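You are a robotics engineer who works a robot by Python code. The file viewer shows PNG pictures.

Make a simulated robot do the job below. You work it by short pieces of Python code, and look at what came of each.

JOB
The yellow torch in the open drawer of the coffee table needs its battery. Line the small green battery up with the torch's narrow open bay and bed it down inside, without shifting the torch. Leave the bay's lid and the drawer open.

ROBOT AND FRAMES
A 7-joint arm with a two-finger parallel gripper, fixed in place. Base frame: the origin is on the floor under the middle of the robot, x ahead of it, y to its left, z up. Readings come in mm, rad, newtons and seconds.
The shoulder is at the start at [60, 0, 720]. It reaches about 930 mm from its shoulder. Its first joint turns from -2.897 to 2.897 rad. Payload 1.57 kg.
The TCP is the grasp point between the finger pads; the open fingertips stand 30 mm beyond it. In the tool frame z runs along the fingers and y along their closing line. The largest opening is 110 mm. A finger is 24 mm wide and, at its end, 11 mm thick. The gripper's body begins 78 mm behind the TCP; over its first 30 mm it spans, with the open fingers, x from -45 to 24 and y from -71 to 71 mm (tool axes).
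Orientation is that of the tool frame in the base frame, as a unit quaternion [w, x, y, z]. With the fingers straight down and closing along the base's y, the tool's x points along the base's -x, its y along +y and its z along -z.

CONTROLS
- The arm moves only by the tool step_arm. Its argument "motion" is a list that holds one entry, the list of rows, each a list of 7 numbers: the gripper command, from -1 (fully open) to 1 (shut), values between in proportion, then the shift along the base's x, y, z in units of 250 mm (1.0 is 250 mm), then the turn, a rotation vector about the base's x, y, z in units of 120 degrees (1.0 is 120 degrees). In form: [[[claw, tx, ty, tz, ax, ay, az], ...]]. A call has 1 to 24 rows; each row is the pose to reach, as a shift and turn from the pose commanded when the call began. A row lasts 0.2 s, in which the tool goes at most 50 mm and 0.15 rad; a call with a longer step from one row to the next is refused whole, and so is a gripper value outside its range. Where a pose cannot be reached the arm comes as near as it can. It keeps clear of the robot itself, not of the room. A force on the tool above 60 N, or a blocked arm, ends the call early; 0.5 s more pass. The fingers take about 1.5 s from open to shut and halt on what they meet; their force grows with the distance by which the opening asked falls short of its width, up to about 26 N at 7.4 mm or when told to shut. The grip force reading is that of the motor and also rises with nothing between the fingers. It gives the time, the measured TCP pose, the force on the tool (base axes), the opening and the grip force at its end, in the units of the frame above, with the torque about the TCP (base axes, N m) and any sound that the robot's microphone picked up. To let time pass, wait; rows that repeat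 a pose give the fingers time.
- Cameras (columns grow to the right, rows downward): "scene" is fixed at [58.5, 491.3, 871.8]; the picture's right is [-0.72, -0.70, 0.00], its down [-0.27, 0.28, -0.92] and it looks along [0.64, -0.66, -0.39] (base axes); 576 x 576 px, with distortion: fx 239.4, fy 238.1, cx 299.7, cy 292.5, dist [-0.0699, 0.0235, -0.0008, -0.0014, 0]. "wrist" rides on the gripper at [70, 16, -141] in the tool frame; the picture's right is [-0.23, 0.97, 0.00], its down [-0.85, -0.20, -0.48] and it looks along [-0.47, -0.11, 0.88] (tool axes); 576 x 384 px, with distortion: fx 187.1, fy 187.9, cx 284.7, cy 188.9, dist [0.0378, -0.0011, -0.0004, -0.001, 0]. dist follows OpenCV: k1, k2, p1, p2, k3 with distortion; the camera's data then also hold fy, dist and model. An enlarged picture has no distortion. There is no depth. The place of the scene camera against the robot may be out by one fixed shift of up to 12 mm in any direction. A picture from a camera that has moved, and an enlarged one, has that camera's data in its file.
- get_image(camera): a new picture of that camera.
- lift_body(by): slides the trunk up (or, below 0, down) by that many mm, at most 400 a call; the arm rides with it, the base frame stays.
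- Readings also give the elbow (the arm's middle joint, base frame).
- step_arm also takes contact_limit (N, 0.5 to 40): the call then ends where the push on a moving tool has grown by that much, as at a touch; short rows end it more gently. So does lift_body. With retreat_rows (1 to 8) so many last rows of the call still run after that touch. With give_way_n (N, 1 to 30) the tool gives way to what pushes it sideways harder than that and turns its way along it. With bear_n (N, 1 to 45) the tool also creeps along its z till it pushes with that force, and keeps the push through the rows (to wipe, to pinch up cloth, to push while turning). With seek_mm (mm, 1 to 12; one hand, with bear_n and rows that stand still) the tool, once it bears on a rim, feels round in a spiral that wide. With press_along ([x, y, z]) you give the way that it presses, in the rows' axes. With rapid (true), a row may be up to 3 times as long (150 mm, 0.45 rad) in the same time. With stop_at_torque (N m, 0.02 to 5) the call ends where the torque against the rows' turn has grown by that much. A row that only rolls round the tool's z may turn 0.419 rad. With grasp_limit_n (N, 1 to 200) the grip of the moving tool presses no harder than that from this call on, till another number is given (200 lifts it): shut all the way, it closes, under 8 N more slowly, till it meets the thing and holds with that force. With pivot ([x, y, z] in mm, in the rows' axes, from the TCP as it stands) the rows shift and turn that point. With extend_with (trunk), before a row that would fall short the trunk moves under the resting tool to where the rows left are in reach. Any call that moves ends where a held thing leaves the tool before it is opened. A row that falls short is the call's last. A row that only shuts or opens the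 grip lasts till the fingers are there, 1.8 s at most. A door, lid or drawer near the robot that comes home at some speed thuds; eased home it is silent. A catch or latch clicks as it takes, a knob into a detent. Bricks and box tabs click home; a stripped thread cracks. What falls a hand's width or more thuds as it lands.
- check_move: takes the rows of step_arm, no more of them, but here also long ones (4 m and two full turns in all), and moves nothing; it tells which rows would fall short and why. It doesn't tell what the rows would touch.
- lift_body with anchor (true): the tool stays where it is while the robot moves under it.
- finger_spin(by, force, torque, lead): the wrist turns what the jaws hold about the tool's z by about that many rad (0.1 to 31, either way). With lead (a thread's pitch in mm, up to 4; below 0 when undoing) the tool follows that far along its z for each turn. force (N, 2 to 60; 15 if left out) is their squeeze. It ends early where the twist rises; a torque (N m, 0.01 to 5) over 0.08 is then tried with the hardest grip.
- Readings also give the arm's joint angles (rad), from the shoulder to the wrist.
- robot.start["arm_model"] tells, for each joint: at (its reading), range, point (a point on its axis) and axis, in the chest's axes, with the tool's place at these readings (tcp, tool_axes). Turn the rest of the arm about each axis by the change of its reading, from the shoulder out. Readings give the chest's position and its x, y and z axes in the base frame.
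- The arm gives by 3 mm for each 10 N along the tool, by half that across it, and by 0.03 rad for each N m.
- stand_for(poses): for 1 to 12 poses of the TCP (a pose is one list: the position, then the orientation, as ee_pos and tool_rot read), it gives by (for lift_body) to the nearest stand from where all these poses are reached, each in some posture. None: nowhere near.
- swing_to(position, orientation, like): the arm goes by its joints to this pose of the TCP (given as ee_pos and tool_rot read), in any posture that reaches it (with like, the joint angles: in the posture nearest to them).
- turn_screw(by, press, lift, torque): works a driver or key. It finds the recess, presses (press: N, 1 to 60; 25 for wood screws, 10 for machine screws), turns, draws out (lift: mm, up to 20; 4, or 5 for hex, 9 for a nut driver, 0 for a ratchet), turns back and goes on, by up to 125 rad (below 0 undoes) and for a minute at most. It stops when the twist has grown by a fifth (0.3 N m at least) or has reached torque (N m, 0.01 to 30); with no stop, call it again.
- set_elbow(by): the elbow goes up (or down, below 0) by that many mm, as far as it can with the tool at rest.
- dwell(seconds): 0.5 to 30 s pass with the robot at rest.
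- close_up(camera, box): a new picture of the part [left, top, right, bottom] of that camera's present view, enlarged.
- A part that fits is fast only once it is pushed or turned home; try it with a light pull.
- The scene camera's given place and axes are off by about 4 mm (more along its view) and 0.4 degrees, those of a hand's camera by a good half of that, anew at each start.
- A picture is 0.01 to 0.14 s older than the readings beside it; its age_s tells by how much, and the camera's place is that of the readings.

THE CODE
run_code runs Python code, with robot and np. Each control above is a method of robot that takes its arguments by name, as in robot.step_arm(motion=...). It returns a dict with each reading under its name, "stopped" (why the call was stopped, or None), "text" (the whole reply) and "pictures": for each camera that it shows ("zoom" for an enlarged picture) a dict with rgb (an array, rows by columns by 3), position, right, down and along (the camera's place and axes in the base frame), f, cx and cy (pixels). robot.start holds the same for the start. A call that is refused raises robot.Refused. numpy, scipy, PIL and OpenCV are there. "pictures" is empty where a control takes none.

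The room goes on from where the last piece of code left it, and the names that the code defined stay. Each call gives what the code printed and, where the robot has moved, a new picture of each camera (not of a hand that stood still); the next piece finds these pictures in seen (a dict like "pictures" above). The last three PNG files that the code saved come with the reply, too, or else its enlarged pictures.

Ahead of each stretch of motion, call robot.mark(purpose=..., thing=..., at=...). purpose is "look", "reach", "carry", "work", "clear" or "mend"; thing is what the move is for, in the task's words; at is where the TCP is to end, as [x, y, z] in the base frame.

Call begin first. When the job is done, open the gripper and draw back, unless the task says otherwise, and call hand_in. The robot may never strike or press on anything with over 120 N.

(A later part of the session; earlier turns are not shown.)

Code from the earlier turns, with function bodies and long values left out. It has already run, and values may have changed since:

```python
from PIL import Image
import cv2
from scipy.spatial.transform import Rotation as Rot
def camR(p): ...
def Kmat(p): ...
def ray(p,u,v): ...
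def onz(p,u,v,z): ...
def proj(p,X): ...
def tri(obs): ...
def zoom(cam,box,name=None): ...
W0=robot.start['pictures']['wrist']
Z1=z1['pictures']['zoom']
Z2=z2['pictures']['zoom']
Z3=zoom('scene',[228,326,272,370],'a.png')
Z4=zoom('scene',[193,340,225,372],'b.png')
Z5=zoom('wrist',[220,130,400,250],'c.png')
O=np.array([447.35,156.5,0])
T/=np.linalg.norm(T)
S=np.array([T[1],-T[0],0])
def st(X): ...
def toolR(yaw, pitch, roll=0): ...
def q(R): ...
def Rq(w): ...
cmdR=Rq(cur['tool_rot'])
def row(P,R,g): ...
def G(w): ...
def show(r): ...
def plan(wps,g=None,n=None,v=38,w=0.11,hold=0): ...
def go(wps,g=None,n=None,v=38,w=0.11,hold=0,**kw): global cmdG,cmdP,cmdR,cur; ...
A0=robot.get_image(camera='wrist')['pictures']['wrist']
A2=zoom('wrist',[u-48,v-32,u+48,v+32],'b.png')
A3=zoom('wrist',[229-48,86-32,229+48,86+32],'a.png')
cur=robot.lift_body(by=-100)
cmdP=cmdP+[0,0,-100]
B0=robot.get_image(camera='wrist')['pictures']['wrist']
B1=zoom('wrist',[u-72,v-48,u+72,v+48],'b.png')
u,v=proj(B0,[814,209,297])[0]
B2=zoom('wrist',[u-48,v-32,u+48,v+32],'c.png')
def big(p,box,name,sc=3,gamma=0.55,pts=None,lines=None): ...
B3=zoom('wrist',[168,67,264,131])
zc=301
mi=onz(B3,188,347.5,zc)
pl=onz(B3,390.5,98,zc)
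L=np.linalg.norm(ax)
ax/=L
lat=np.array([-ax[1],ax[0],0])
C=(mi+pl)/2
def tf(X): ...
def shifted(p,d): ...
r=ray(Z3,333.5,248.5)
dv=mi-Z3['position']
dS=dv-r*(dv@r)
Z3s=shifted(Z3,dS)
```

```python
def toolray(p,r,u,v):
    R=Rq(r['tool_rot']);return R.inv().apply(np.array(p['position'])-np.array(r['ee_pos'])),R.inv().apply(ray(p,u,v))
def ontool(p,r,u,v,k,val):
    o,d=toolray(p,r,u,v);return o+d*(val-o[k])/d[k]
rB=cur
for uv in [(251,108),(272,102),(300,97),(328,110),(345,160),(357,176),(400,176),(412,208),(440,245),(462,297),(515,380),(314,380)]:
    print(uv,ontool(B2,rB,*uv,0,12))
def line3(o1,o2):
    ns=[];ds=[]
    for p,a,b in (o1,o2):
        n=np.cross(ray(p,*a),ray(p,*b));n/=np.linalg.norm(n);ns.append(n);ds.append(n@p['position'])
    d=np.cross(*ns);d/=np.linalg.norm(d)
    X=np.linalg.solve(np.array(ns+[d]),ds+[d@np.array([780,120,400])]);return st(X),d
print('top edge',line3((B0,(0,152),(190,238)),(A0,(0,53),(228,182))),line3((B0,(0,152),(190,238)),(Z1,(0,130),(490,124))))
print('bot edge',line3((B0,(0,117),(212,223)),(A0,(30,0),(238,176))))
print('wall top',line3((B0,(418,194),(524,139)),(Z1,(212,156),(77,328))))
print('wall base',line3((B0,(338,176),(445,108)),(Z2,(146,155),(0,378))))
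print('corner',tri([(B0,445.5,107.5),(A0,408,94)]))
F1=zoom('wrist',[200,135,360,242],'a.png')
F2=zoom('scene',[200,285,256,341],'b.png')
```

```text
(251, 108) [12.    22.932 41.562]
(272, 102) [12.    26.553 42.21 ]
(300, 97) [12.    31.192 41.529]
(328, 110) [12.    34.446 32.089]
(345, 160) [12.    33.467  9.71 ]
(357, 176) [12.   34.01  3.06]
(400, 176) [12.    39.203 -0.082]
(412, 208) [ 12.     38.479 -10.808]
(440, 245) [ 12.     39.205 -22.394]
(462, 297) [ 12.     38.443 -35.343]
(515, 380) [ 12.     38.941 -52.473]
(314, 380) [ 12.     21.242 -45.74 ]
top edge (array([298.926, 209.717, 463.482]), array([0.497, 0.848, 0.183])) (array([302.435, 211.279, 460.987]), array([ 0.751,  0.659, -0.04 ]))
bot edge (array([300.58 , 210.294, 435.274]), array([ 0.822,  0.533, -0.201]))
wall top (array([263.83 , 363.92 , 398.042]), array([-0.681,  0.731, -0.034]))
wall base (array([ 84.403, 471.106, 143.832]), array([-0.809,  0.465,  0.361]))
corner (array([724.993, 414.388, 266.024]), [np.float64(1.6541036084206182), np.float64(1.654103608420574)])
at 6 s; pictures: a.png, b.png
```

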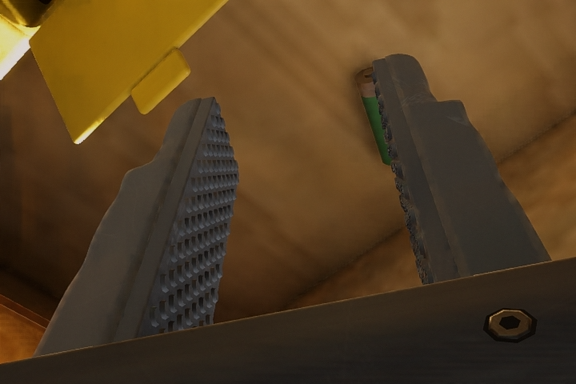

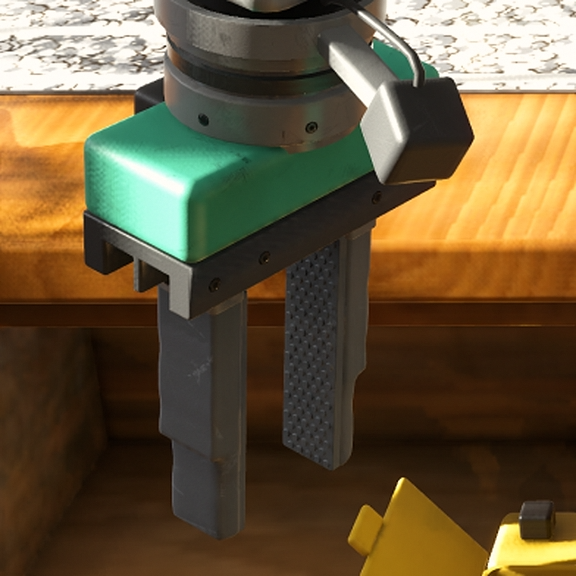

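```python
def t2b(r,X): return np.array(r['ee_pos'])+Rq(r['tool_rot']).apply(np.array(X,float))
def fingerlines(r,w=None):
    w=(r['gripper_width'] if w is None else w)/2;Ls=[]
    for s in (1,-1):
        Ls.append(t2b(r,[[12,s*w,-60],[12,s*w,30],[-12,s*w,30],[-12,s*w,-60]]))
        Ls.append(t2b(r,[[12,s*w,30],[12,s*(w+11),30],[12,s*(w+11),-5]]))
        Ls.append(t2b(r,[[12,s*(w+11),30],[-12,s*(w+11),30],[-12,s*(w+11),-5]]))
    return Ls
F3=zoom('wrist',[195,155,291,219]);F4=zoom('wrist',[280,145,376,209])
big(F3,[100,0,500,384],'a.png',sc=3,lines=fingerlines(rB))
big(F4,[60,0,460,384],'b.png',sc=3,lines=fingerlines(rB))
big(F2,[130,200,420,560],'c.png',sc=3,lines=fingerlines(rB))
```

```text
at 6 s; pictures: a.png, b.png, c.png
```

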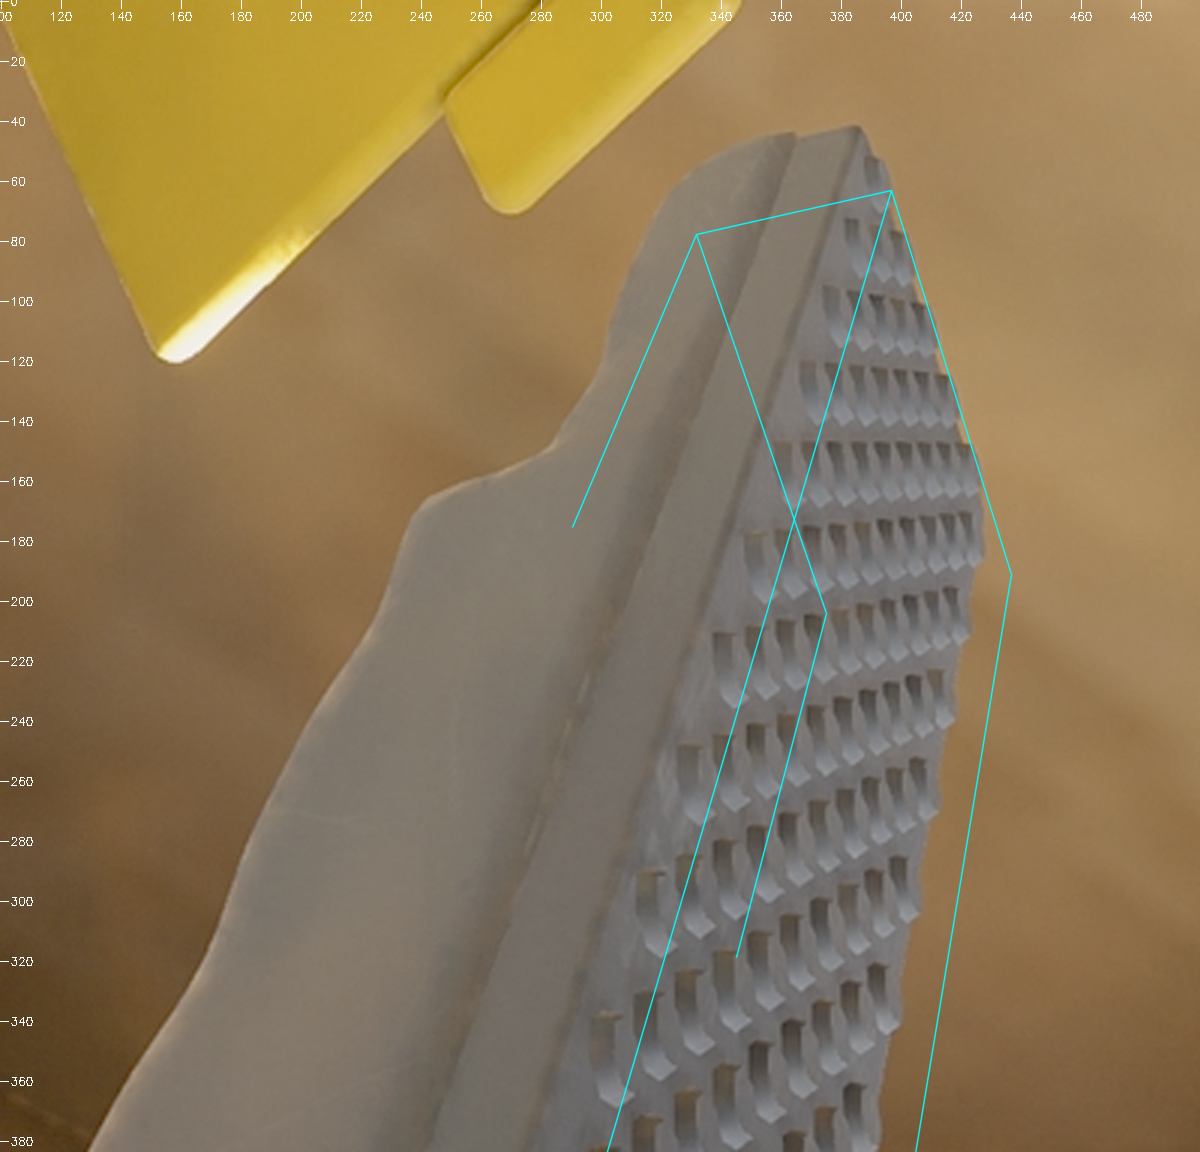

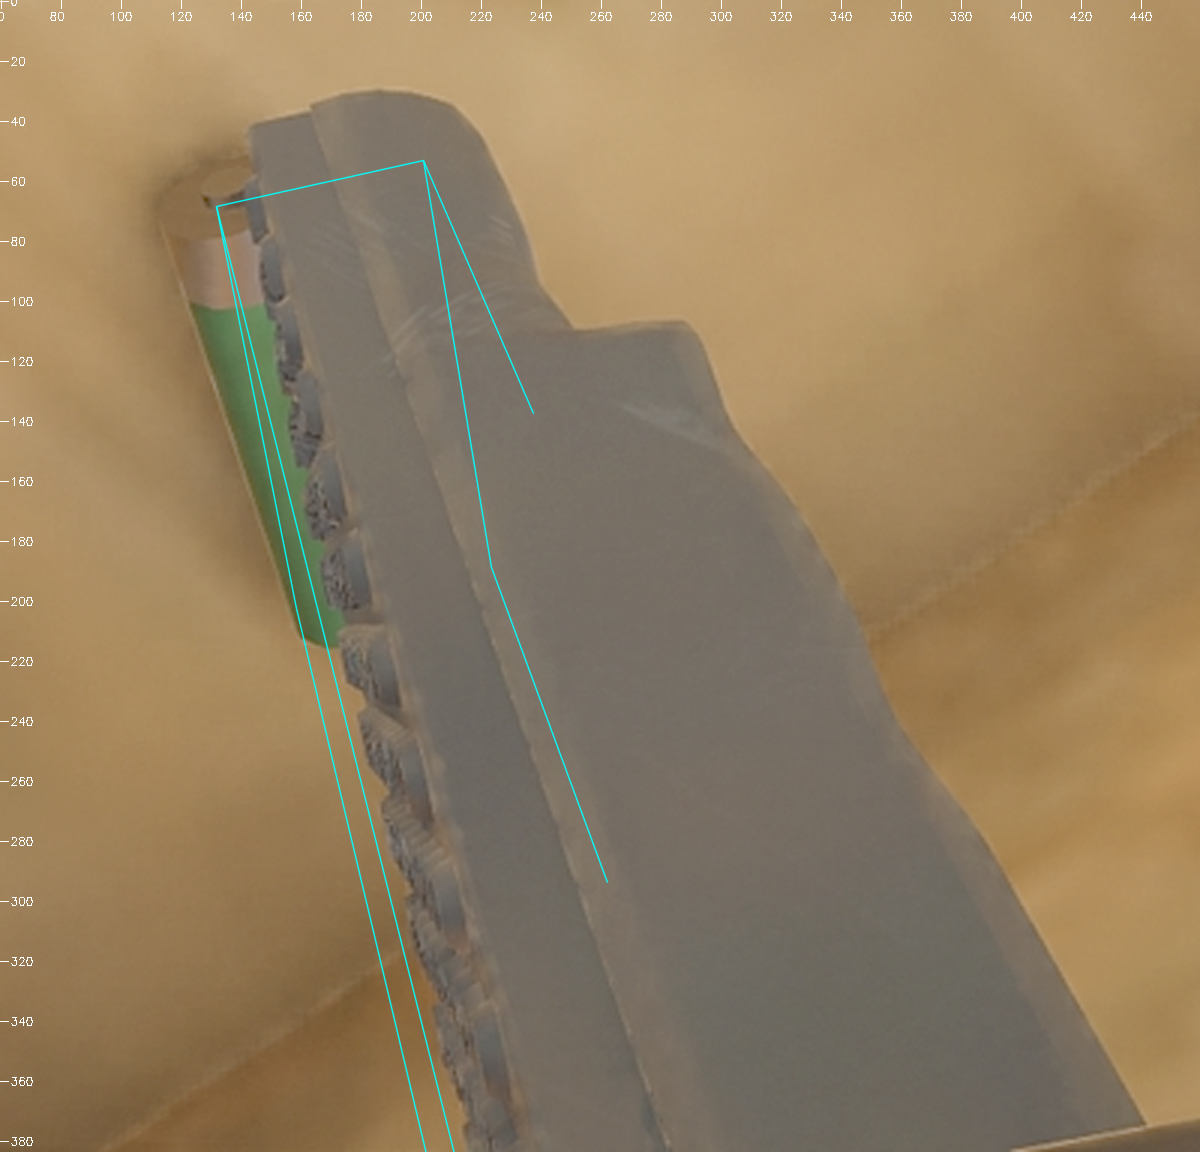

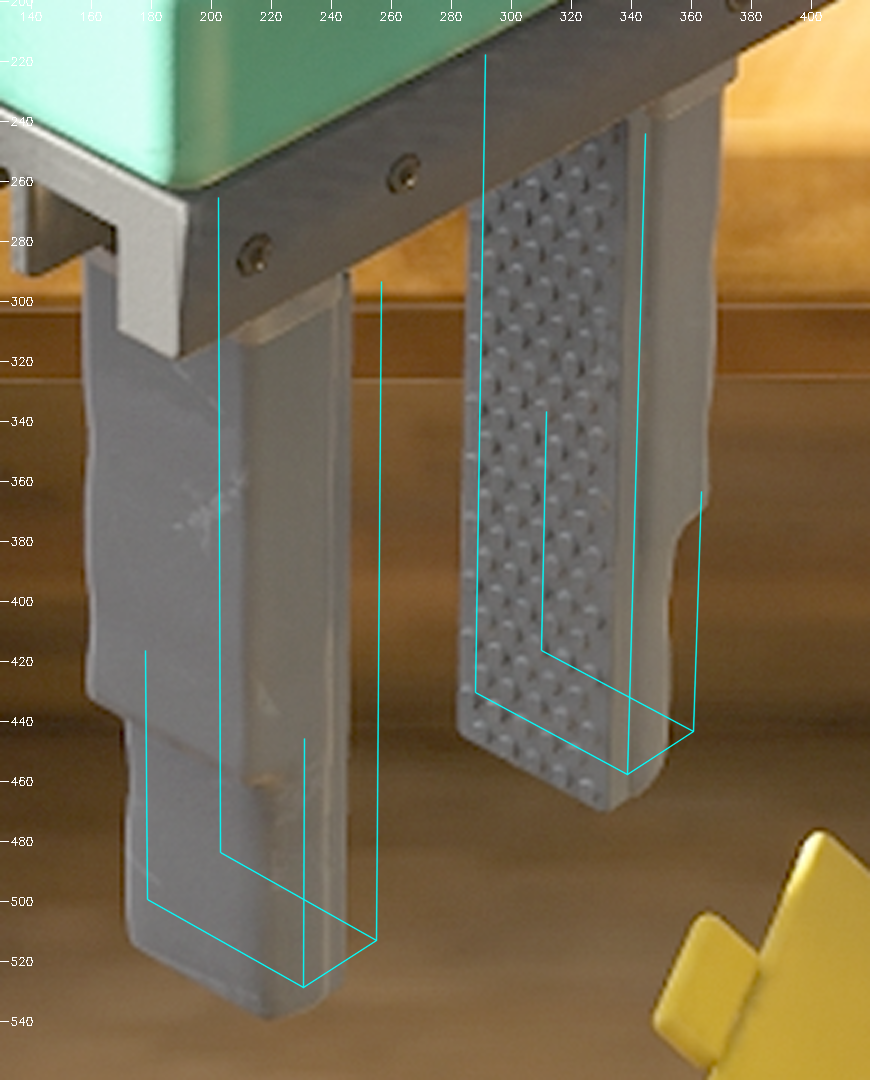

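```python
from scipy.optimize import least_squares
# observations: (name, picture, view id, u, v, sigma px)
OBS=[('minus',Z3,'S',333.5,248.5,1.5),('minus',A3,'A',212.3,301.2,1),('minus',B3,'B',188,347.5,1),
('plus',A3,'A',373,102.5,1),('plus',B3,'B',390.5,98,1),
('tabR',Z3,'S',344,297,1.5),('tabR',B3,'B',212,286,1),('tabR',A3,'A',229,255,1),
('tabL',Z3,'S',317.5,297,1.5),('tabL',B3,'B',242,312,1),('tabL',A3,'A',252.3,275.7,1),
('ptR',B3,'B',354.5,106,1),('ptR',A3,'A',345.5,109.5,1),('ptL',B3,'B',386.5,137.5,1),('ptL',A3,'A',368.8,133.7,1),
('nub',Z4,'S',366,317.5,3),('nub',A2,'A',249.5,138.5,1.5),('nub',F4,'B',137,61,2),
('d1',Z1,'S',486,343,1.5),('d1',Z5,'0',322,147,2),('d2',Z1,'S',486,328,1.5),('d2',Z5,'0',300,174,2),('d3',Z1,'S',489,460,1.5),('d3',Z5,'0',291,64,2),
('lid',Z3,'S',83,241,3),('lid',A3,'A',527,297,3),('lid',B1,'B',480,328,3)]
# finger corners: (picture, readings, is wrist, x sign, y sign, u, v)
FOB=[(F3,rB,1,1,-1,387,41),(F4,rB,1,1,1,142,41.5),(F2,rB,0,1,-1,332,471),(F2,rB,0,-1,-1,282,445),(F2,rB,0,1,1,245,526)]
def corr(p,x6,extra=None):
    R=camR(p);p=dict(p);p['position']=np.array(p['position'])+R@x6[:3]
    R=R@Rot.from_rotvec(x6[3:]).as_matrix()
    if extra is not None:
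        p['position']=p['position']+extra[:3];R=Rot.from_rotvec(extra[3:]).as_matrix()@R
    p['right'],p['down'],p['along']=R.T;return p
def BA():
    global xW,xS,PT,VE
    names=sorted({o[0] for o in OBS});views=sorted({o[2] for o in OBS}-{'S'})
    X0=[tri([(o[1],o[3],o[4]) for o in OBS if o[0]==n])[0] for n in names]
    nv=len(views)
    def res(x):
        w,s,e=x[:6],x[6:12],x[12:15];ve=x[15:15+6*nv].reshape(-1,6);X=x[15+6*nv:].reshape(-1,3)
        r=[w[:3]/[2,2,3],w[3:]/.004,s[:3]/[6,6,8],s[3:]/.006,(e-[0,1,0])/[.5,.7,.7],(ve[:,:3]/.6).ravel(),(ve[:,3:]/.0015).ravel()]
        for n,p,v_,u,v,sg in OBS:
            pc=corr(p,s) if v_=='S' else corr(p,w,ve[views.index(v_)])
            r.append((proj(pc,X[names.index(n)])[0]-[u,v])/sg)
        for p,rd,iw,sx,sy,u,v in FOB:
            Xf=t2b(rd,[sx*(12+e[0]),sy*(rd['gripper_width']/2+e[1]),30+e[2]])
            r.append((proj(corr(p,w if iw else s),Xf)[0]-[u,v])/(1.5 if iw else 3))
        return np.concatenate(r)
    o=least_squares(res,np.r_[np.zeros(15+6*nv),np.ravel(X0)],x_scale='jac')
    x=o.x;sd=np.sqrt(np.diag(np.linalg.inv(o.jac.T@o.jac)))
    xW,xS=x[:6],x[6:12];VE=dict(zip(views,x[15:15+6*nv].reshape(-1,6)));PT=dict(zip(names,x[15+6*nv:].reshape(-1,3)))
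    print('cost',2*o.cost,len(o.fun)-len(x),'max',np.abs(o.fun).max(),'W',xW,'S',xS,'e',x[12:15])
    for n,s_ in zip(names,sd[15+6*nv:].reshape(-1,3)): print(n,PT[n],s_.round(1))
BA()
zb=PT['nub'][2];pc=corr(A2,xW,VE['A']);ps=corr(Z4,xS)
print(onz(pc,251,142,zb),onz(pc,288,262,zb),onz(ps,362,316,zb),onz(ps,212,268,zb))
```

```text
cost 14.120277079344298 31 max 2.1251537143449952 W [-0.3    2.83   6.375  0.     0.001 -0.001] S [-1.175 -2.342 -1.334  0.003  0.005 -0.   ] e [ 0.062  0.843 -0.07 ]
d1 [447.627 154.185 413.392] [2.2 1.2 3.3]
d2 [460.619 141.533 413.067] [2.4 1.3 3.4]
d3 [447.213 155.289 279.111] [2.5 1.7 4.7]
lid [730.298 138.882 365.269] [1.3 0.7 1.8]
minus [749.769  43.855 304.742] [1.5 1.1 2.2]
nub [797.24  192.677 296.044] [1.5 0.8 2.1]
plus [696.893  96.683 307.267] [1.6 1.4 6.7]
ptL [704.638  94.477 304.82 ] [1.7 1.4 6.1]
ptR [699.225  88.521 303.629] [1.6 1.5 6.2]
tabL [744.909  54.196 294.292] [1.4 1.1 2.2]
tabR [739.299  48.316 293.918] [1.4 1.1 2.2]
[798.543 193.338 296.044] [843.631 210.619 296.044] [798.047 192.911 296.044] [844.285 210.693 296.044]
at 6 s; pictures: none, as the robot has not moved
```

```python
cB=lambda p:corr(p,xW,VE['B']); cA=lambda p:corr(p,xW,VE['A']); cS=lambda p:corr(p,xS)
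print('rail ends',ontool(cB(B0),rB,140,248,2,-78),ontool(cB(B0),rB,421,196,2,-78))
tabn=tri([(cS(Z3),83,157),(cB(F1),191,70)]);tabf=tri([(cS(Z3),104,110),(cB(F1),142,115)]);lidf=tri([(cS(Z3),151,78),(cB(F1),76,144)])
print(tabn,tabf,lidf,PT['lid'])
lidpts=np.r_[np.linspace(tabn[0],tabf[0],6),np.linspace(PT['lid'],lidf[0],20)]
def clear(P,R,w,pts):
    X=R.inv().apply(pts-P);out=[]
    for lo,hi in [([-45,-56,-200],[24,56,-76]),([-13,-w/2-18,-78],[13,w/2+18,-3]),([-12,-w/2-12,-3],[12,w/2+12,30]),([45,-10,-185],[100,42,-125])]:
        out.append(np.linalg.norm(np.maximum(0,np.maximum(lo-X,X-hi)),axis=1).min())
    return np.round(out,1)
def rowpose(r): return cmdP+np.array(r[1:4])*250,Rot.from_rotvec(np.array(r[4:])*np.radians(120))*cmdR
bat=np.array([821.1,201.9,296.]);bax=np.array([np.cos(np.radians(21)),np.sin(np.radians(21)),0])
Rg=toolR(21,25);CORN=np.array([12,0,30.])
Pg=bat-bax*11+[0,0,-5.5]-Rg.apply(CORN);print(Pg,clear(Pg,Rg,32,lidpts),robot.check_move(motion=[[row(Pg,Rg,0)]])['text'])
Ppre=Pg+[0,0,28]
rows,*_=plan([([785,186,405],toolR(19,20)),(Ppre,Rg)],g=G(32),v=25)
for r in rows: P,R=rowpose(r);print(P,clear(P,R,40,lidpts))
print(robot.check_move(motion=[rows])['text'])
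```

```text
rail ends [ 21.565 -56.639 -78.   ] [ 21.068  55.652 -78.   ]
(array([756.051, 122.041, 373.252]), [np.float64(0.3388680474823086), np.float64(0.3388680474823518)]) (array([772.773, 104.679, 373.68 ]), [np.float64(0.4604539961011699), np.float64(0.46045399610140325)]) (array([790.836,  77.932, 364.666]), [np.float64(0.5481970010409918), np.float64(0.5481970010410178)]) [730.298 138.882 365.269]
[809.148 197.312 322.761] [20.7 39.  86.5 49.3] every row is in reach
[748.985 161.696 441.309] [141.8  69.   37.2 194.8]
[762.174 171.3   430.965] [127.2  58.2  33.  179.1]
[776.333 180.903 416.449] [108.6  49.9  40.9 157.3]
[788.734 187.989 399.181] [ 88.5  47.9  50.3 132.7]
[798.695 193.158 380.126] [ 68.5  50.8  56.2 108.4]
[805.548 196.193 362.583] [51.5 50.5 64.5 87.3]
[809.148 197.312 350.761] [40.7 48.5 71.4 73.7]
every row is in reach
at 6 s; pictures: scene, wrist
```

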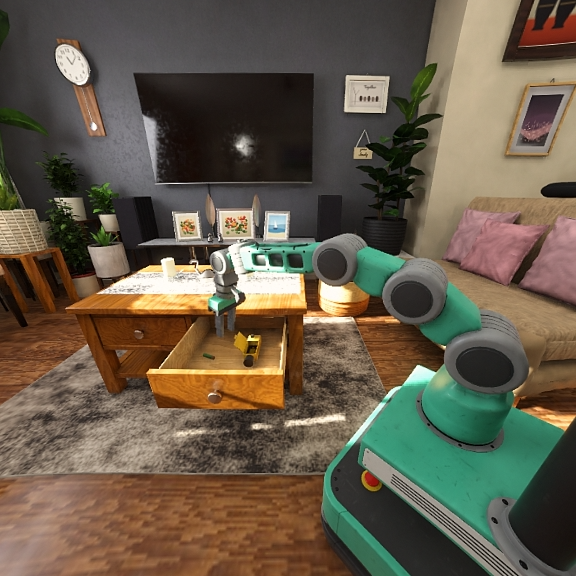

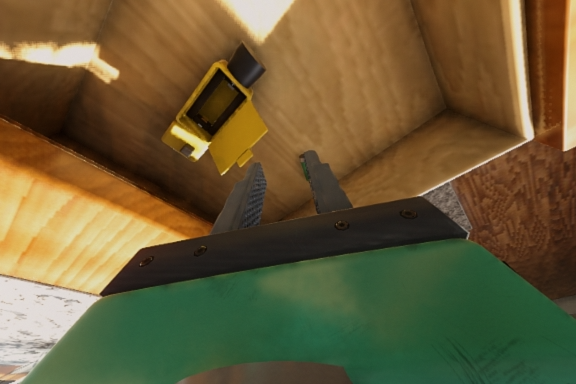

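```python
robot.mark(purpose='reach',thing='small green battery',at=[float(x) for x in Ppre])
rC=go([([785,186,405],toolR(19,20)),(Ppre,Rg)],g=G(30),v=22)
C0=robot.get_image(camera='wrist')['pictures']['wrist']
u,v=proj(corr(C0,xW),bat)[0];print(u,v)
C1=zoom('wrist',[u-48,v-24,u+48,v+40])
C2=zoom('scene',[186,326,230,370])
def cyl(c,a,L=49,r=7):
    a=np.array(a)/np.linalg.norm(a);e1=np.cross(a,[0,0,1.]);e1/=np.linalg.norm(e1);e2=np.cross(a,e1);th=np.linspace(0,2*np.pi,25)
    return [c+a*s*L/2+r*(np.outer(np.cos(th),e1)+np.outer(np.sin(th),e2)) for s in (-1,1)]
big(C1,[110,0,490,384],'a.png',lines=None)
big(corr(C1,xW),[110,0,490,384],'b.png',sc=2,lines=fingerlines(rC)+cyl(bat,bax))
big(cS(C2),[100,0,500,500],'c.png',sc=2,lines=fingerlines(rC)+cyl(bat,bax))
```

```text
t: 7.6
ee_pos: [811.6, 195.6, 350.9]
tool_rot: [0.212, -0.179, 0.96, 0.039]
wrist_force: [0.4, -0.1, -0.5]
wrist_torque: [-0.02, -0.04, -0.01]
gripper_width: 30.1
gripper_force: 0.1
joint angles: [-0.208, 1.286, 0.11, 0.503, -0.124, 0.806, -0.049]
elbow: [363.1, 63.7, 654.5]
joints allow a turn about the tool's z of: [2.967, -2.967]
trunk travel left (down, up): [-27.0, 563.0]
chest position: [-0.6, 12.2, 620.2]
chest axes: [[1.0, 0.0, 0.0002], [0.0, 0.9998, -0.0202], [-0.0002, 0.0202, 0.9998]]
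283.0254874641452 147.6865811456827
at 8 s; pictures: scene, wrist, a.png, b.png, c.png
```

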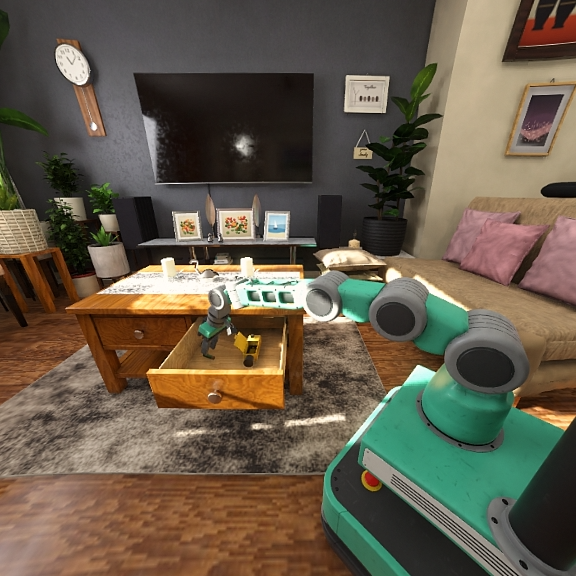

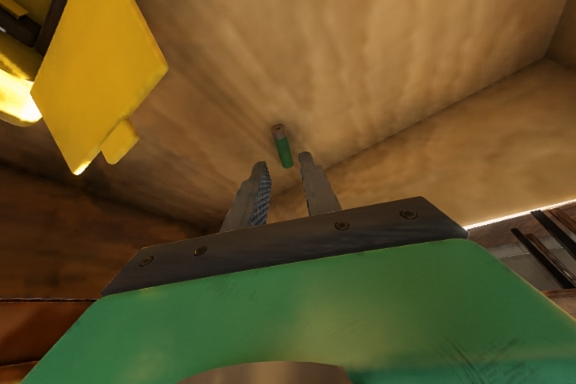

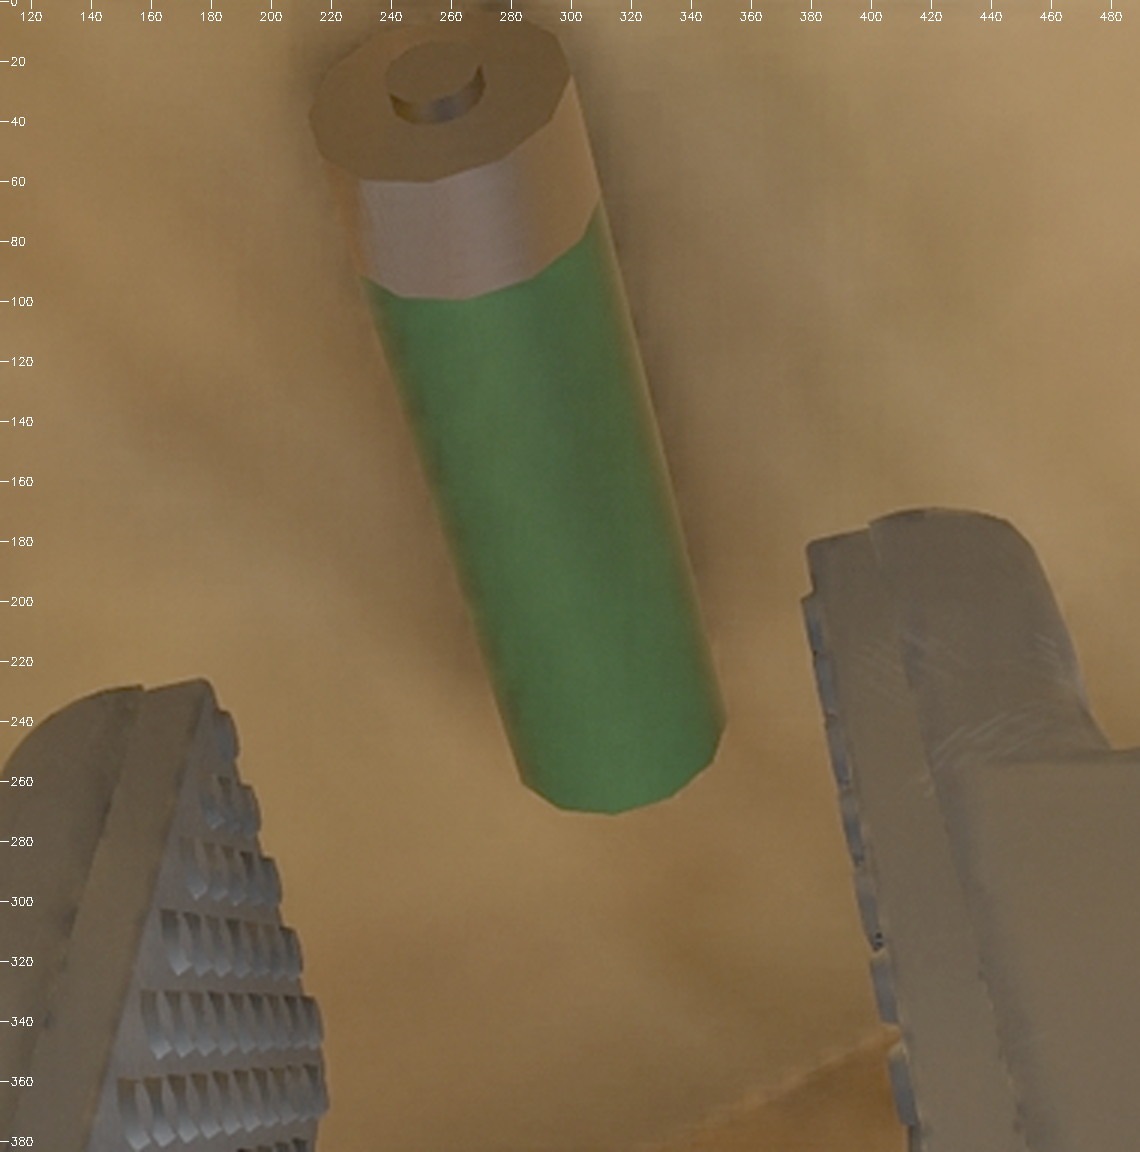

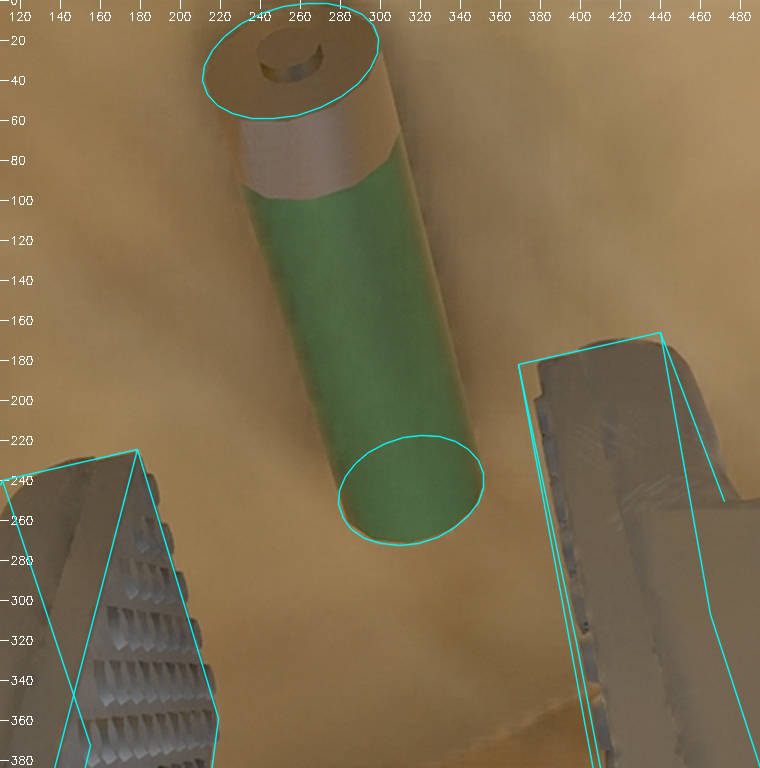

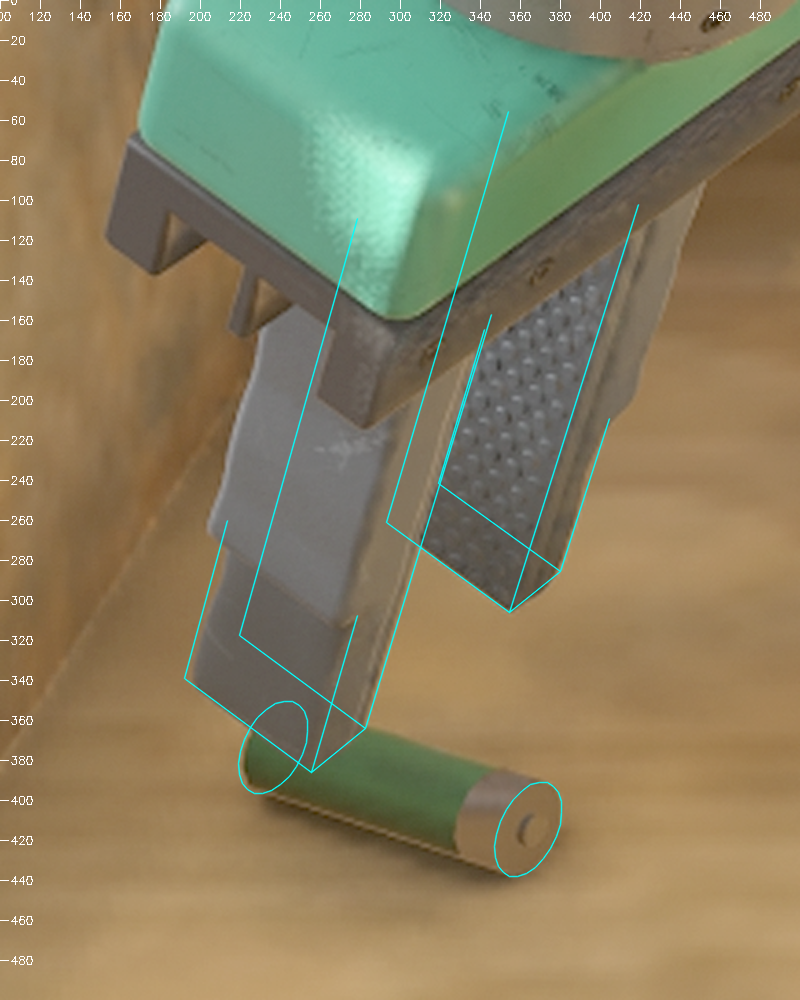

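```python
def rebase():
    global cmdP
    cmdP=np.array(cur['ee_pos'],float)
rebase()
robot.mark(purpose='reach',thing='small green battery',at=[float(x) for x in Pg])
r=go([(Pg,Rg)],n=6,contact_limit=4)
if not r['stopped']:
    rD=go([(Pg,Rg)],g=1,n=1,grasp_limit_n=12)
    D1=zoom('wrist',[236,128,332,192]);D2=zoom('scene',[186,326,230,370])
    big(corr(D1,xW),[100,0,490,384],'a.png',sc=2,lines=fingerlines(rD)+cyl(bat,bax))
    big(cS(D2),[100,100,500,500],'b.png',sc=2,lines=fingerlines(rD)+cyl(bat,bax))
```

```text
t: 9.4
ee_pos: [806.9, 197.0, 321.0]
tool_rot: [0.213, -0.178, 0.96, 0.039]
wrist_force: [1.2, 0.3, 0.1]
wrist_torque: [0.0, -0.02, -0.02]
gripper_width: 30.1
gripper_force: 0.1
joint angles: [-0.215, 1.318, 0.124, 0.499, -0.115, 0.763, -0.051]
elbow: [365.2, 65.3, 641.2]
joints allow a turn about the tool's z of: [2.967, -2.793]
trunk travel left (down, up): [-27.0, 563.0]
chest position: [-0.6, 12.3, 620.2]
chest axes: [[1.0, 0.0, 0.0002], [0.0, 0.9998, -0.0203], [-0.0002, 0.0203, 0.9998]]
t: 11.3
ee_pos: [807.1, 196.8, 320.8]
tool_rot: [0.212, -0.178, 0.96, 0.04]
wrist_force: [0.1, -0.3, 0.9]
mean force: [-0.06, 0.06, 0.12]
wrist_torque: [0.01, 0.0, -0.01]
gripper_width: 12.1
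gripper_force: 9.5
joint angles: [-0.213, 1.325, 0.12, 0.494, -0.115, 0.766, -0.051]
elbow: [361.6, 64.8, 639.6]
joints allow a turn about the tool's z of: [2.967, -2.793]
trunk travel left (down, up): [-27.0, 563.0]
chest position: [-0.6, 12.3, 620.2]
chest axes: [[1.0, 0.0, 0.0002], [0.0, 0.9998, -0.0203], [-0.0002, 0.0203, 0.9998]]
at 11 s; pictures: scene, wrist, a.png, b.png
```

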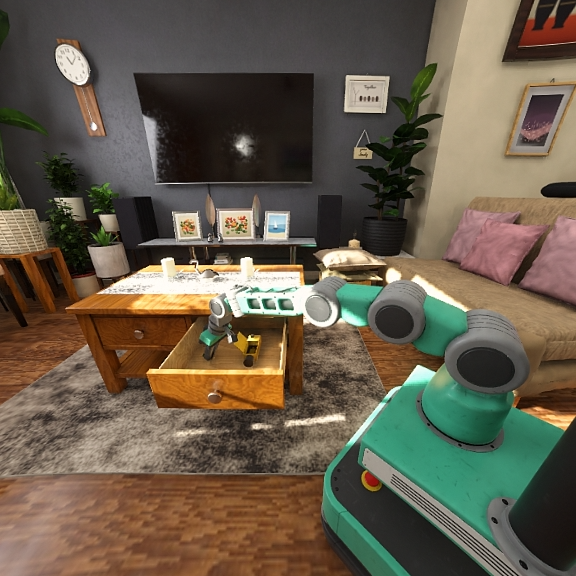

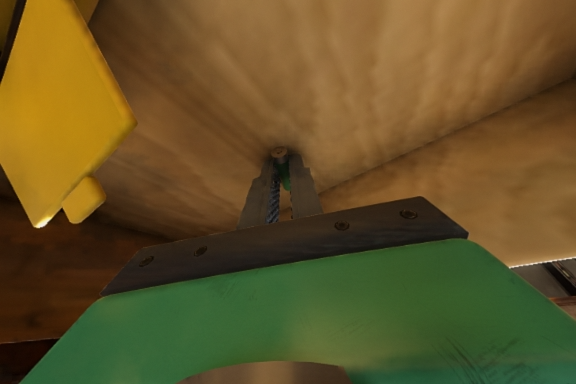

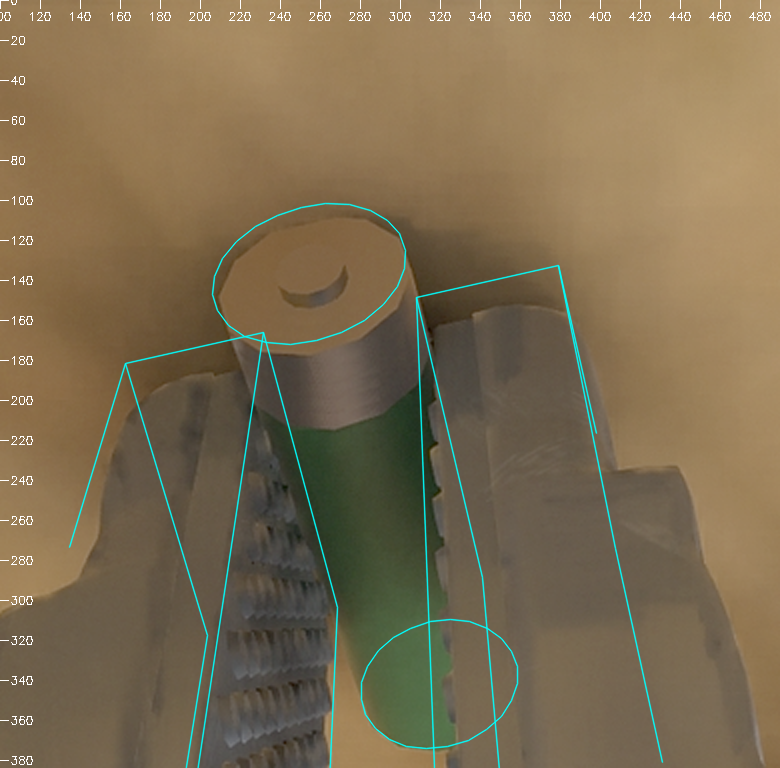

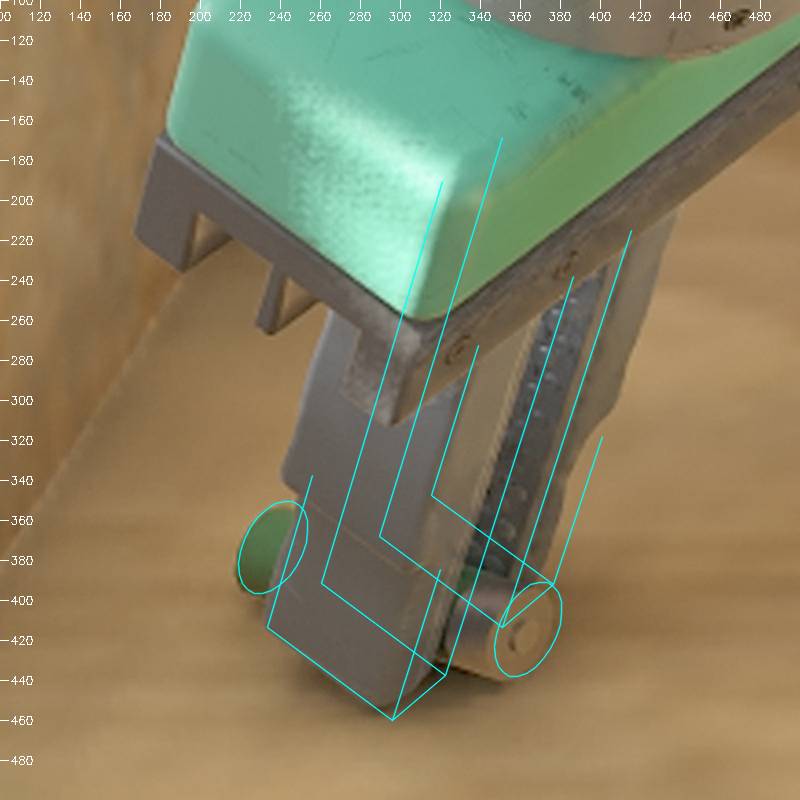

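```python
def cam_in_tool(p,r): R=Rq(r['tool_rot']);return R.inv().apply(np.array(p['position'])-r['ee_pos']),R.inv()*Rot.from_matrix(camR(p))
for p,r_ in [(W0,robot.start),(B0,rB),(F3,rB),(C0,rC),(C1,rC),(D1,rD)]:
    a,b=cam_in_tool(p,r_);print(a,b.as_rotvec())
g=robot.get_image(camera='wrist');print(g['text'],g.keys());print(g['pictures']['wrist']['position'],D1['position'],rD['pictures'].keys())
```

```text
[  70.518   17.418 -141.176] [-0.358 -0.446  1.758]
[  71.978   17.184 -141.251] [-0.354 -0.445  1.76 ]
[  71.978   17.184 -141.251] [-0.354 -0.445  1.76 ]
[  72.21    17.846 -140.137] [-0.358 -0.448  1.759]
[  72.21    17.846 -140.137] [-0.358 -0.448  1.759]
[  69.566   17.472 -140.577] [-0.354 -0.45   1.759]
taken dict_keys(['stopped', 'text', 'taken', 'pictures'])
[686.7 169.1 419. ] [686.7 169.1 419. ] dict_keys([])
at 11 s; pictures: none, as the robot has not moved
```

```python
cT=cam_in_tool(W0,robot.start)[0]
cR=Rot.concatenate([cam_in_tool(p,r_)[1] for p,r_ in [(W0,robot.start),(B0,rB),(C0,rC),(D1,rD)]]).mean()
def pose_of(p,w):
    R=Rot.from_matrix(camR(p))*cR.inv();return {'ee_pos':np.array(p['position'])-R.apply(cT),'tool_rot':q(R),'gripper_width':w}
pB=pose_of(B0,40);pC=pose_of(C0,30.1);pD=pose_of(D1,12.1);print(pB,pC,pD,sep='\n')
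FOB=[(F3,pB,1,1,-1,387,41),(F4,pB,1,1,1,142,41.5),(F2,pB,0,1,-1,332,471),(F2,pB,0,-1,-1,282,445),(F2,pB,0,1,1,245,526),(C1,pC,1,1,-1,179,225.5),(C1,pC,1,1,1,378,180.5),(C2,pC,0,1,-1,356,305)]
OBS+=[('nub',C1,'C',253.7,23.5,1.5)]
BA()
cD=lambda p:corr(p,xW)
nubT=ontool(cD(D1),pD,255,136,1,0);print('nub (y=0)',nubT)
nb=tri([(cD(D1),255,136),(cS(D2),363,417)]);print(nb)
RD=Rq(pD['tool_rot']);batT=RD.inv().apply(nb[0]+bax*25.5-pD['ee_pos']);batT[1]=0;baxT=RD.inv().apply(bax);baxT[1]=0;print(batT,baxT)
zc=PT['minus'][2]
mi=PT['minus'];pl=onz(cB(B3),390.5,98,zc)
ax=(mi-pl);L=np.linalg.norm(ax);ax/=L;lat=np.array([-ax[1],ax[0],0]);C=(mi+pl)/2;yawT=np.degrees(np.arctan2(ax[1],ax[0]))
print(L,yawT,C,st(C),tf(PT['tabR']),tf(onz(cB(B3),354.5,106,zc-3)))
Rp=toolR(yawT,13)
Ph=C-2.3*ax-Rp.apply(batT);Ph[2]=376;print(Ph,st(Ph))
cmdP=pD['ee_pos'].copy()
wps=[([796,194,385],toolR(16,23)),([768,168,432],toolR(-5,19)),([728,105,430],toolR(-35,15)),(Ph+[0,0,28],Rp),(Ph,Rp)]
rows,*_=plan(wps,v=28,w=.1)
edge=np.array([O+S*298+T*t+[0,0,z] for t in range(0,400,5) for z in (440,455,468)])
for r in rows:
    P,R=rowpose(r);bp=np.array([P+R.apply(batT+baxT*k) for k in range(-25,26,5)])
    print(P,clear(P,R,13,lidpts),clear(P,R,13,edge),np.round(np.linalg.norm(bp[:,None]-lidpts[None],axis=2).min()-7,1))
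print(robot.check_move(motion=[rows])['text'])
```

```text
{'ee_pos': array([740.428, 153.96 , 445.463]), 'tool_rot': [-0.0866463784286054, 0.130665836197974, -0.9875695897715578, -0.01118703331219878], 'gripper_width': 40}
{'ee_pos': array([810.552, 195.758, 349.45 ]), 'tool_rot': [-0.21276632488162828, 0.17896068328454537, -0.9597600902277397, -0.039549134513098126], 'gripper_width': 30.1}
{'ee_pos': array([808.252, 196.853, 320.706]), 'tool_rot': [-0.2122852283458198, 0.1773943592313933, -0.9601864293629975, -0.03883611729027589], 'gripper_width': 12.1}
cost 12.53069917036353 39 max 1.973714384229072 W [-0.835  1.331  5.921  0.001  0.001 -0.   ] S [ 0.625 -2.955 -2.61   0.002  0.004 -0.001] e [ 0.017  0.779 -0.168]
d1 [445.484 153.915 413.529] [2.1 1.2 3.3]
d2 [458.437 141.286 413.217] [2.3 1.2 3.4]
d3 [445.101 155.045 278.974] [2.4 1.6 4.6]
lid [728.743 138.369 364.629] [1.2 0.7 1.7]
minus [748.181  43.293 303.935] [1.3 1.  2. ]
nub [795.784 192.188 295.143] [1.3 0.5 1.7]
plus [695.303  96.161 306.493] [1.5 1.3 6.5]
ptL [703.049  93.952 304.042] [1.5 1.3 6. ]
ptR [697.631  87.995 302.853] [1.5 1.4 6.1]
tabL [743.321  53.637 293.468] [1.3 0.9 2. ]
tabR [737.705  47.755 293.095] [1.3 1.  2. ]
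nub (y=0) [21.467  0.    19.221]
(array([797.895, 192.786, 293.669]), [np.float64(0.18845707821244118), np.float64(0.18845707821253735)])
[-1.64   0.    30.576] [-0.907  0.     0.421]
74.12065408732356 -44.98422744630556 [721.968  69.491 303.935] [254.709 134.569 303.935] [ 26.497  -4.249 293.095] [-29.756  -4.171 300.935]
[714.346  77.109 376.   ] [243.933 134.486 376.   ]
[806.706 196.771 332.013] [24.4 46.  82.5 59.2] [ 23.2  68.5 113.7 104.5] 97.4
[804.507 196.432 346.498] [35.7 49.9 74.1 73.9] [ 21.7  64.6 101.9 106.2] 88.1
[801.606 195.73  362.728] [50.7 53.5 66.9 90.8] [ 23.   63.1  89.7 109.3] 78.9
[797.957 194.63  378.568] [ 66.1  55.9  62.5 108. ] [ 24.4  62.   79.3 112.9] 71.4
[793.467 192.88  392.132] [ 79.9  56.   60.7 124.3] [ 28.9  61.5  72.4 120.3] 65.8
[787.884 188.925 406.054] [ 94.8  55.8  57.9 142. ] [ 37.9  60.2  66.8 130.1] 60.9
[781.404 182.842 419.061] [109.9  58.1  51.7 158.6] [ 48.1  58.   63.2 140. ] 57.1
[774.415 175.316 428.642] [122.4  61.2  45.2 171.7] [ 56.3  56.8  60.8 148.5] 53.9
[767.413 167.32  432.   ] [129.3  61.6  38.7 178.3] [ 59.4  56.7  59.6 154. ] 48.9
[760.504 158.572 431.947] [132.4  60.7  32.4 180.7] [ 59.5  56.4  58.9 156.9] 41.1
[753.587 148.604 431.791] [134.2  61.6  29.4 182.6] [ 59.2  55.4  57.5 158.4] 32.0
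[746.754 137.794 431.515] [135.2  62.9  29.9 184.1] [ 58.7  54.   55.8 158.7] 23.9
[740.099 126.555 431.115] [135.5  63.1  30.1 184.8] [ 57.9  52.2  53.8 158. ] 18.1
[733.714 115.307 430.593] [135.2  62.5  29.5 184.4] [ 57.1  50.2  51.7 156.5] 19.5
[727.69  104.432 429.946] [134.1  61.5  30.7 183.3] [ 56.2  48.4  49.7 154.3] 27.8
[720.69   90.499 423.187] [126.3  57.7  34.7 175.7] [ 48.8  46.   47.6 147.2] 37.7
[715.37   79.303 411.304] [113.2  53.   37.1 163.4] [ 38.2  46.1  48.9 138.3] 45.7
[714.346  77.109 399.664] [101.4  46.   36.5 151.9] [ 31.2  48.6  55.2 133.2] 47.8
[714.346  77.109 386.982] [ 89.   37.4  36.3 139.7] [ 27.1  51.4  63.9 129.6] 48.0
[714.346  77.109 376.   ] [ 78.3  32.3  36.3 129.3] [ 27.4  53.9  72.5 127.5] 49.5
every row is in reach
at 11 s; pictures: scene, wrist
```

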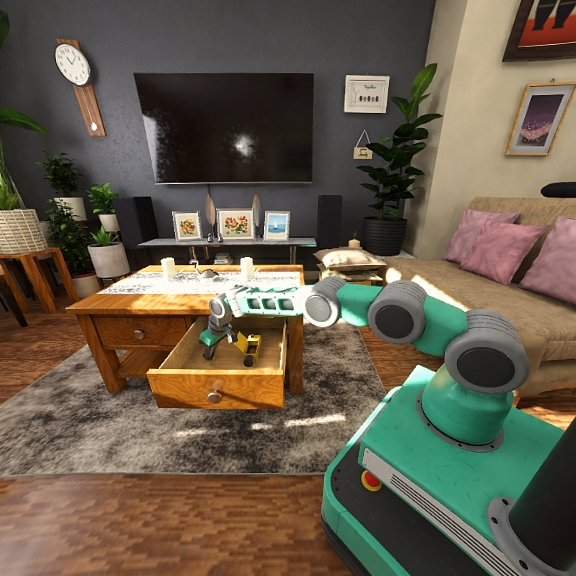

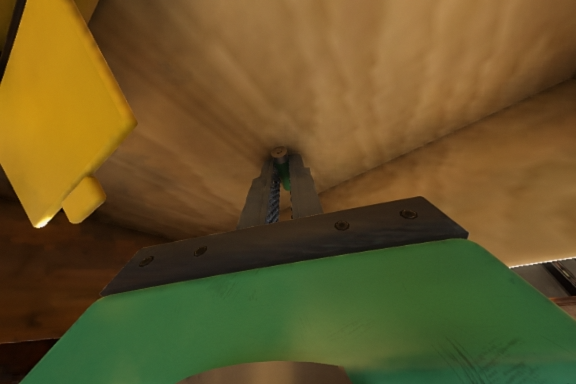

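```python
robot.mark(purpose='carry',thing='small green battery',at=[float(x) for x in Ph])
rE=go(wps,v=28,w=.1)
E0=robot.get_image(camera='wrist')['pictures']['wrist'];pE=pose_of(E0,rE['gripper_width']);print(pE)
E1=zoom('wrist',[208,94,352,190]);E2=zoom('scene',[226,322,274,370])
def tb(a,l,z): return np.array([*(C+a*ax+l*lat)[:2],z])
def rect(a0,a1,w,z): return np.array([tb(a0,-w,z),tb(a1,-w,z),tb(a1,w,z),tb(a0,w,z),tb(a0,-w,z)])
def torchlines(): return [rect(-40,40,20.7,zc+20),rect(-33,30,10.5,zc)]
def held(p): R=Rq(p['tool_rot']);return cyl(t2b(p,batT),R.apply(baxT))
big(corr(E1,xW),[80,0,500,384],'a.png',sc=3)
big(corr(E1,xW),[80,0,500,384],'b.png',sc=2,lines=fingerlines(pE)+held(pE)+torchlines())
big(cS(E2),[100,0,500,500],'c.png',sc=2,lines=fingerlines(pE)+held(pE)+torchlines())
```

```text
t: 15.8
ee_pos: [715.7, 79.7, 377.6]
tool_rot: [0.106, 0.379, 0.918, -0.041]
wrist_force: [0.5, -0.6, -0.3]
wrist_torque: [0.0, 0.0, -0.03]
gripper_width: 12.4
gripper_force: 12.8
joint angles: [-0.204, 0.881, 0.295, 0.855, 0.293, 0.955, 0.735]
elbow: [334.4, 56.8, 742.9]
joints allow a turn about the tool's z of: [2.269, -3.665]
trunk travel left (down, up): [-27.0, 563.0]
chest position: [-0.7, 12.3, 620.2]
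chest axes: [[1.0, 0.0, 0.0003], [0.0, 0.9998, -0.0202], [-0.0003, 0.0202, 0.9998]]
{'ee_pos': array([714.292,  78.138, 378.156]), 'tool_rot': [-0.1061452882747497, -0.3778207310568811, -0.9188094573045322, 0.04211714767722385], 'gripper_width': 12.4}
at 16 s; pictures: scene, wrist, a.png, b.png, c.png
```

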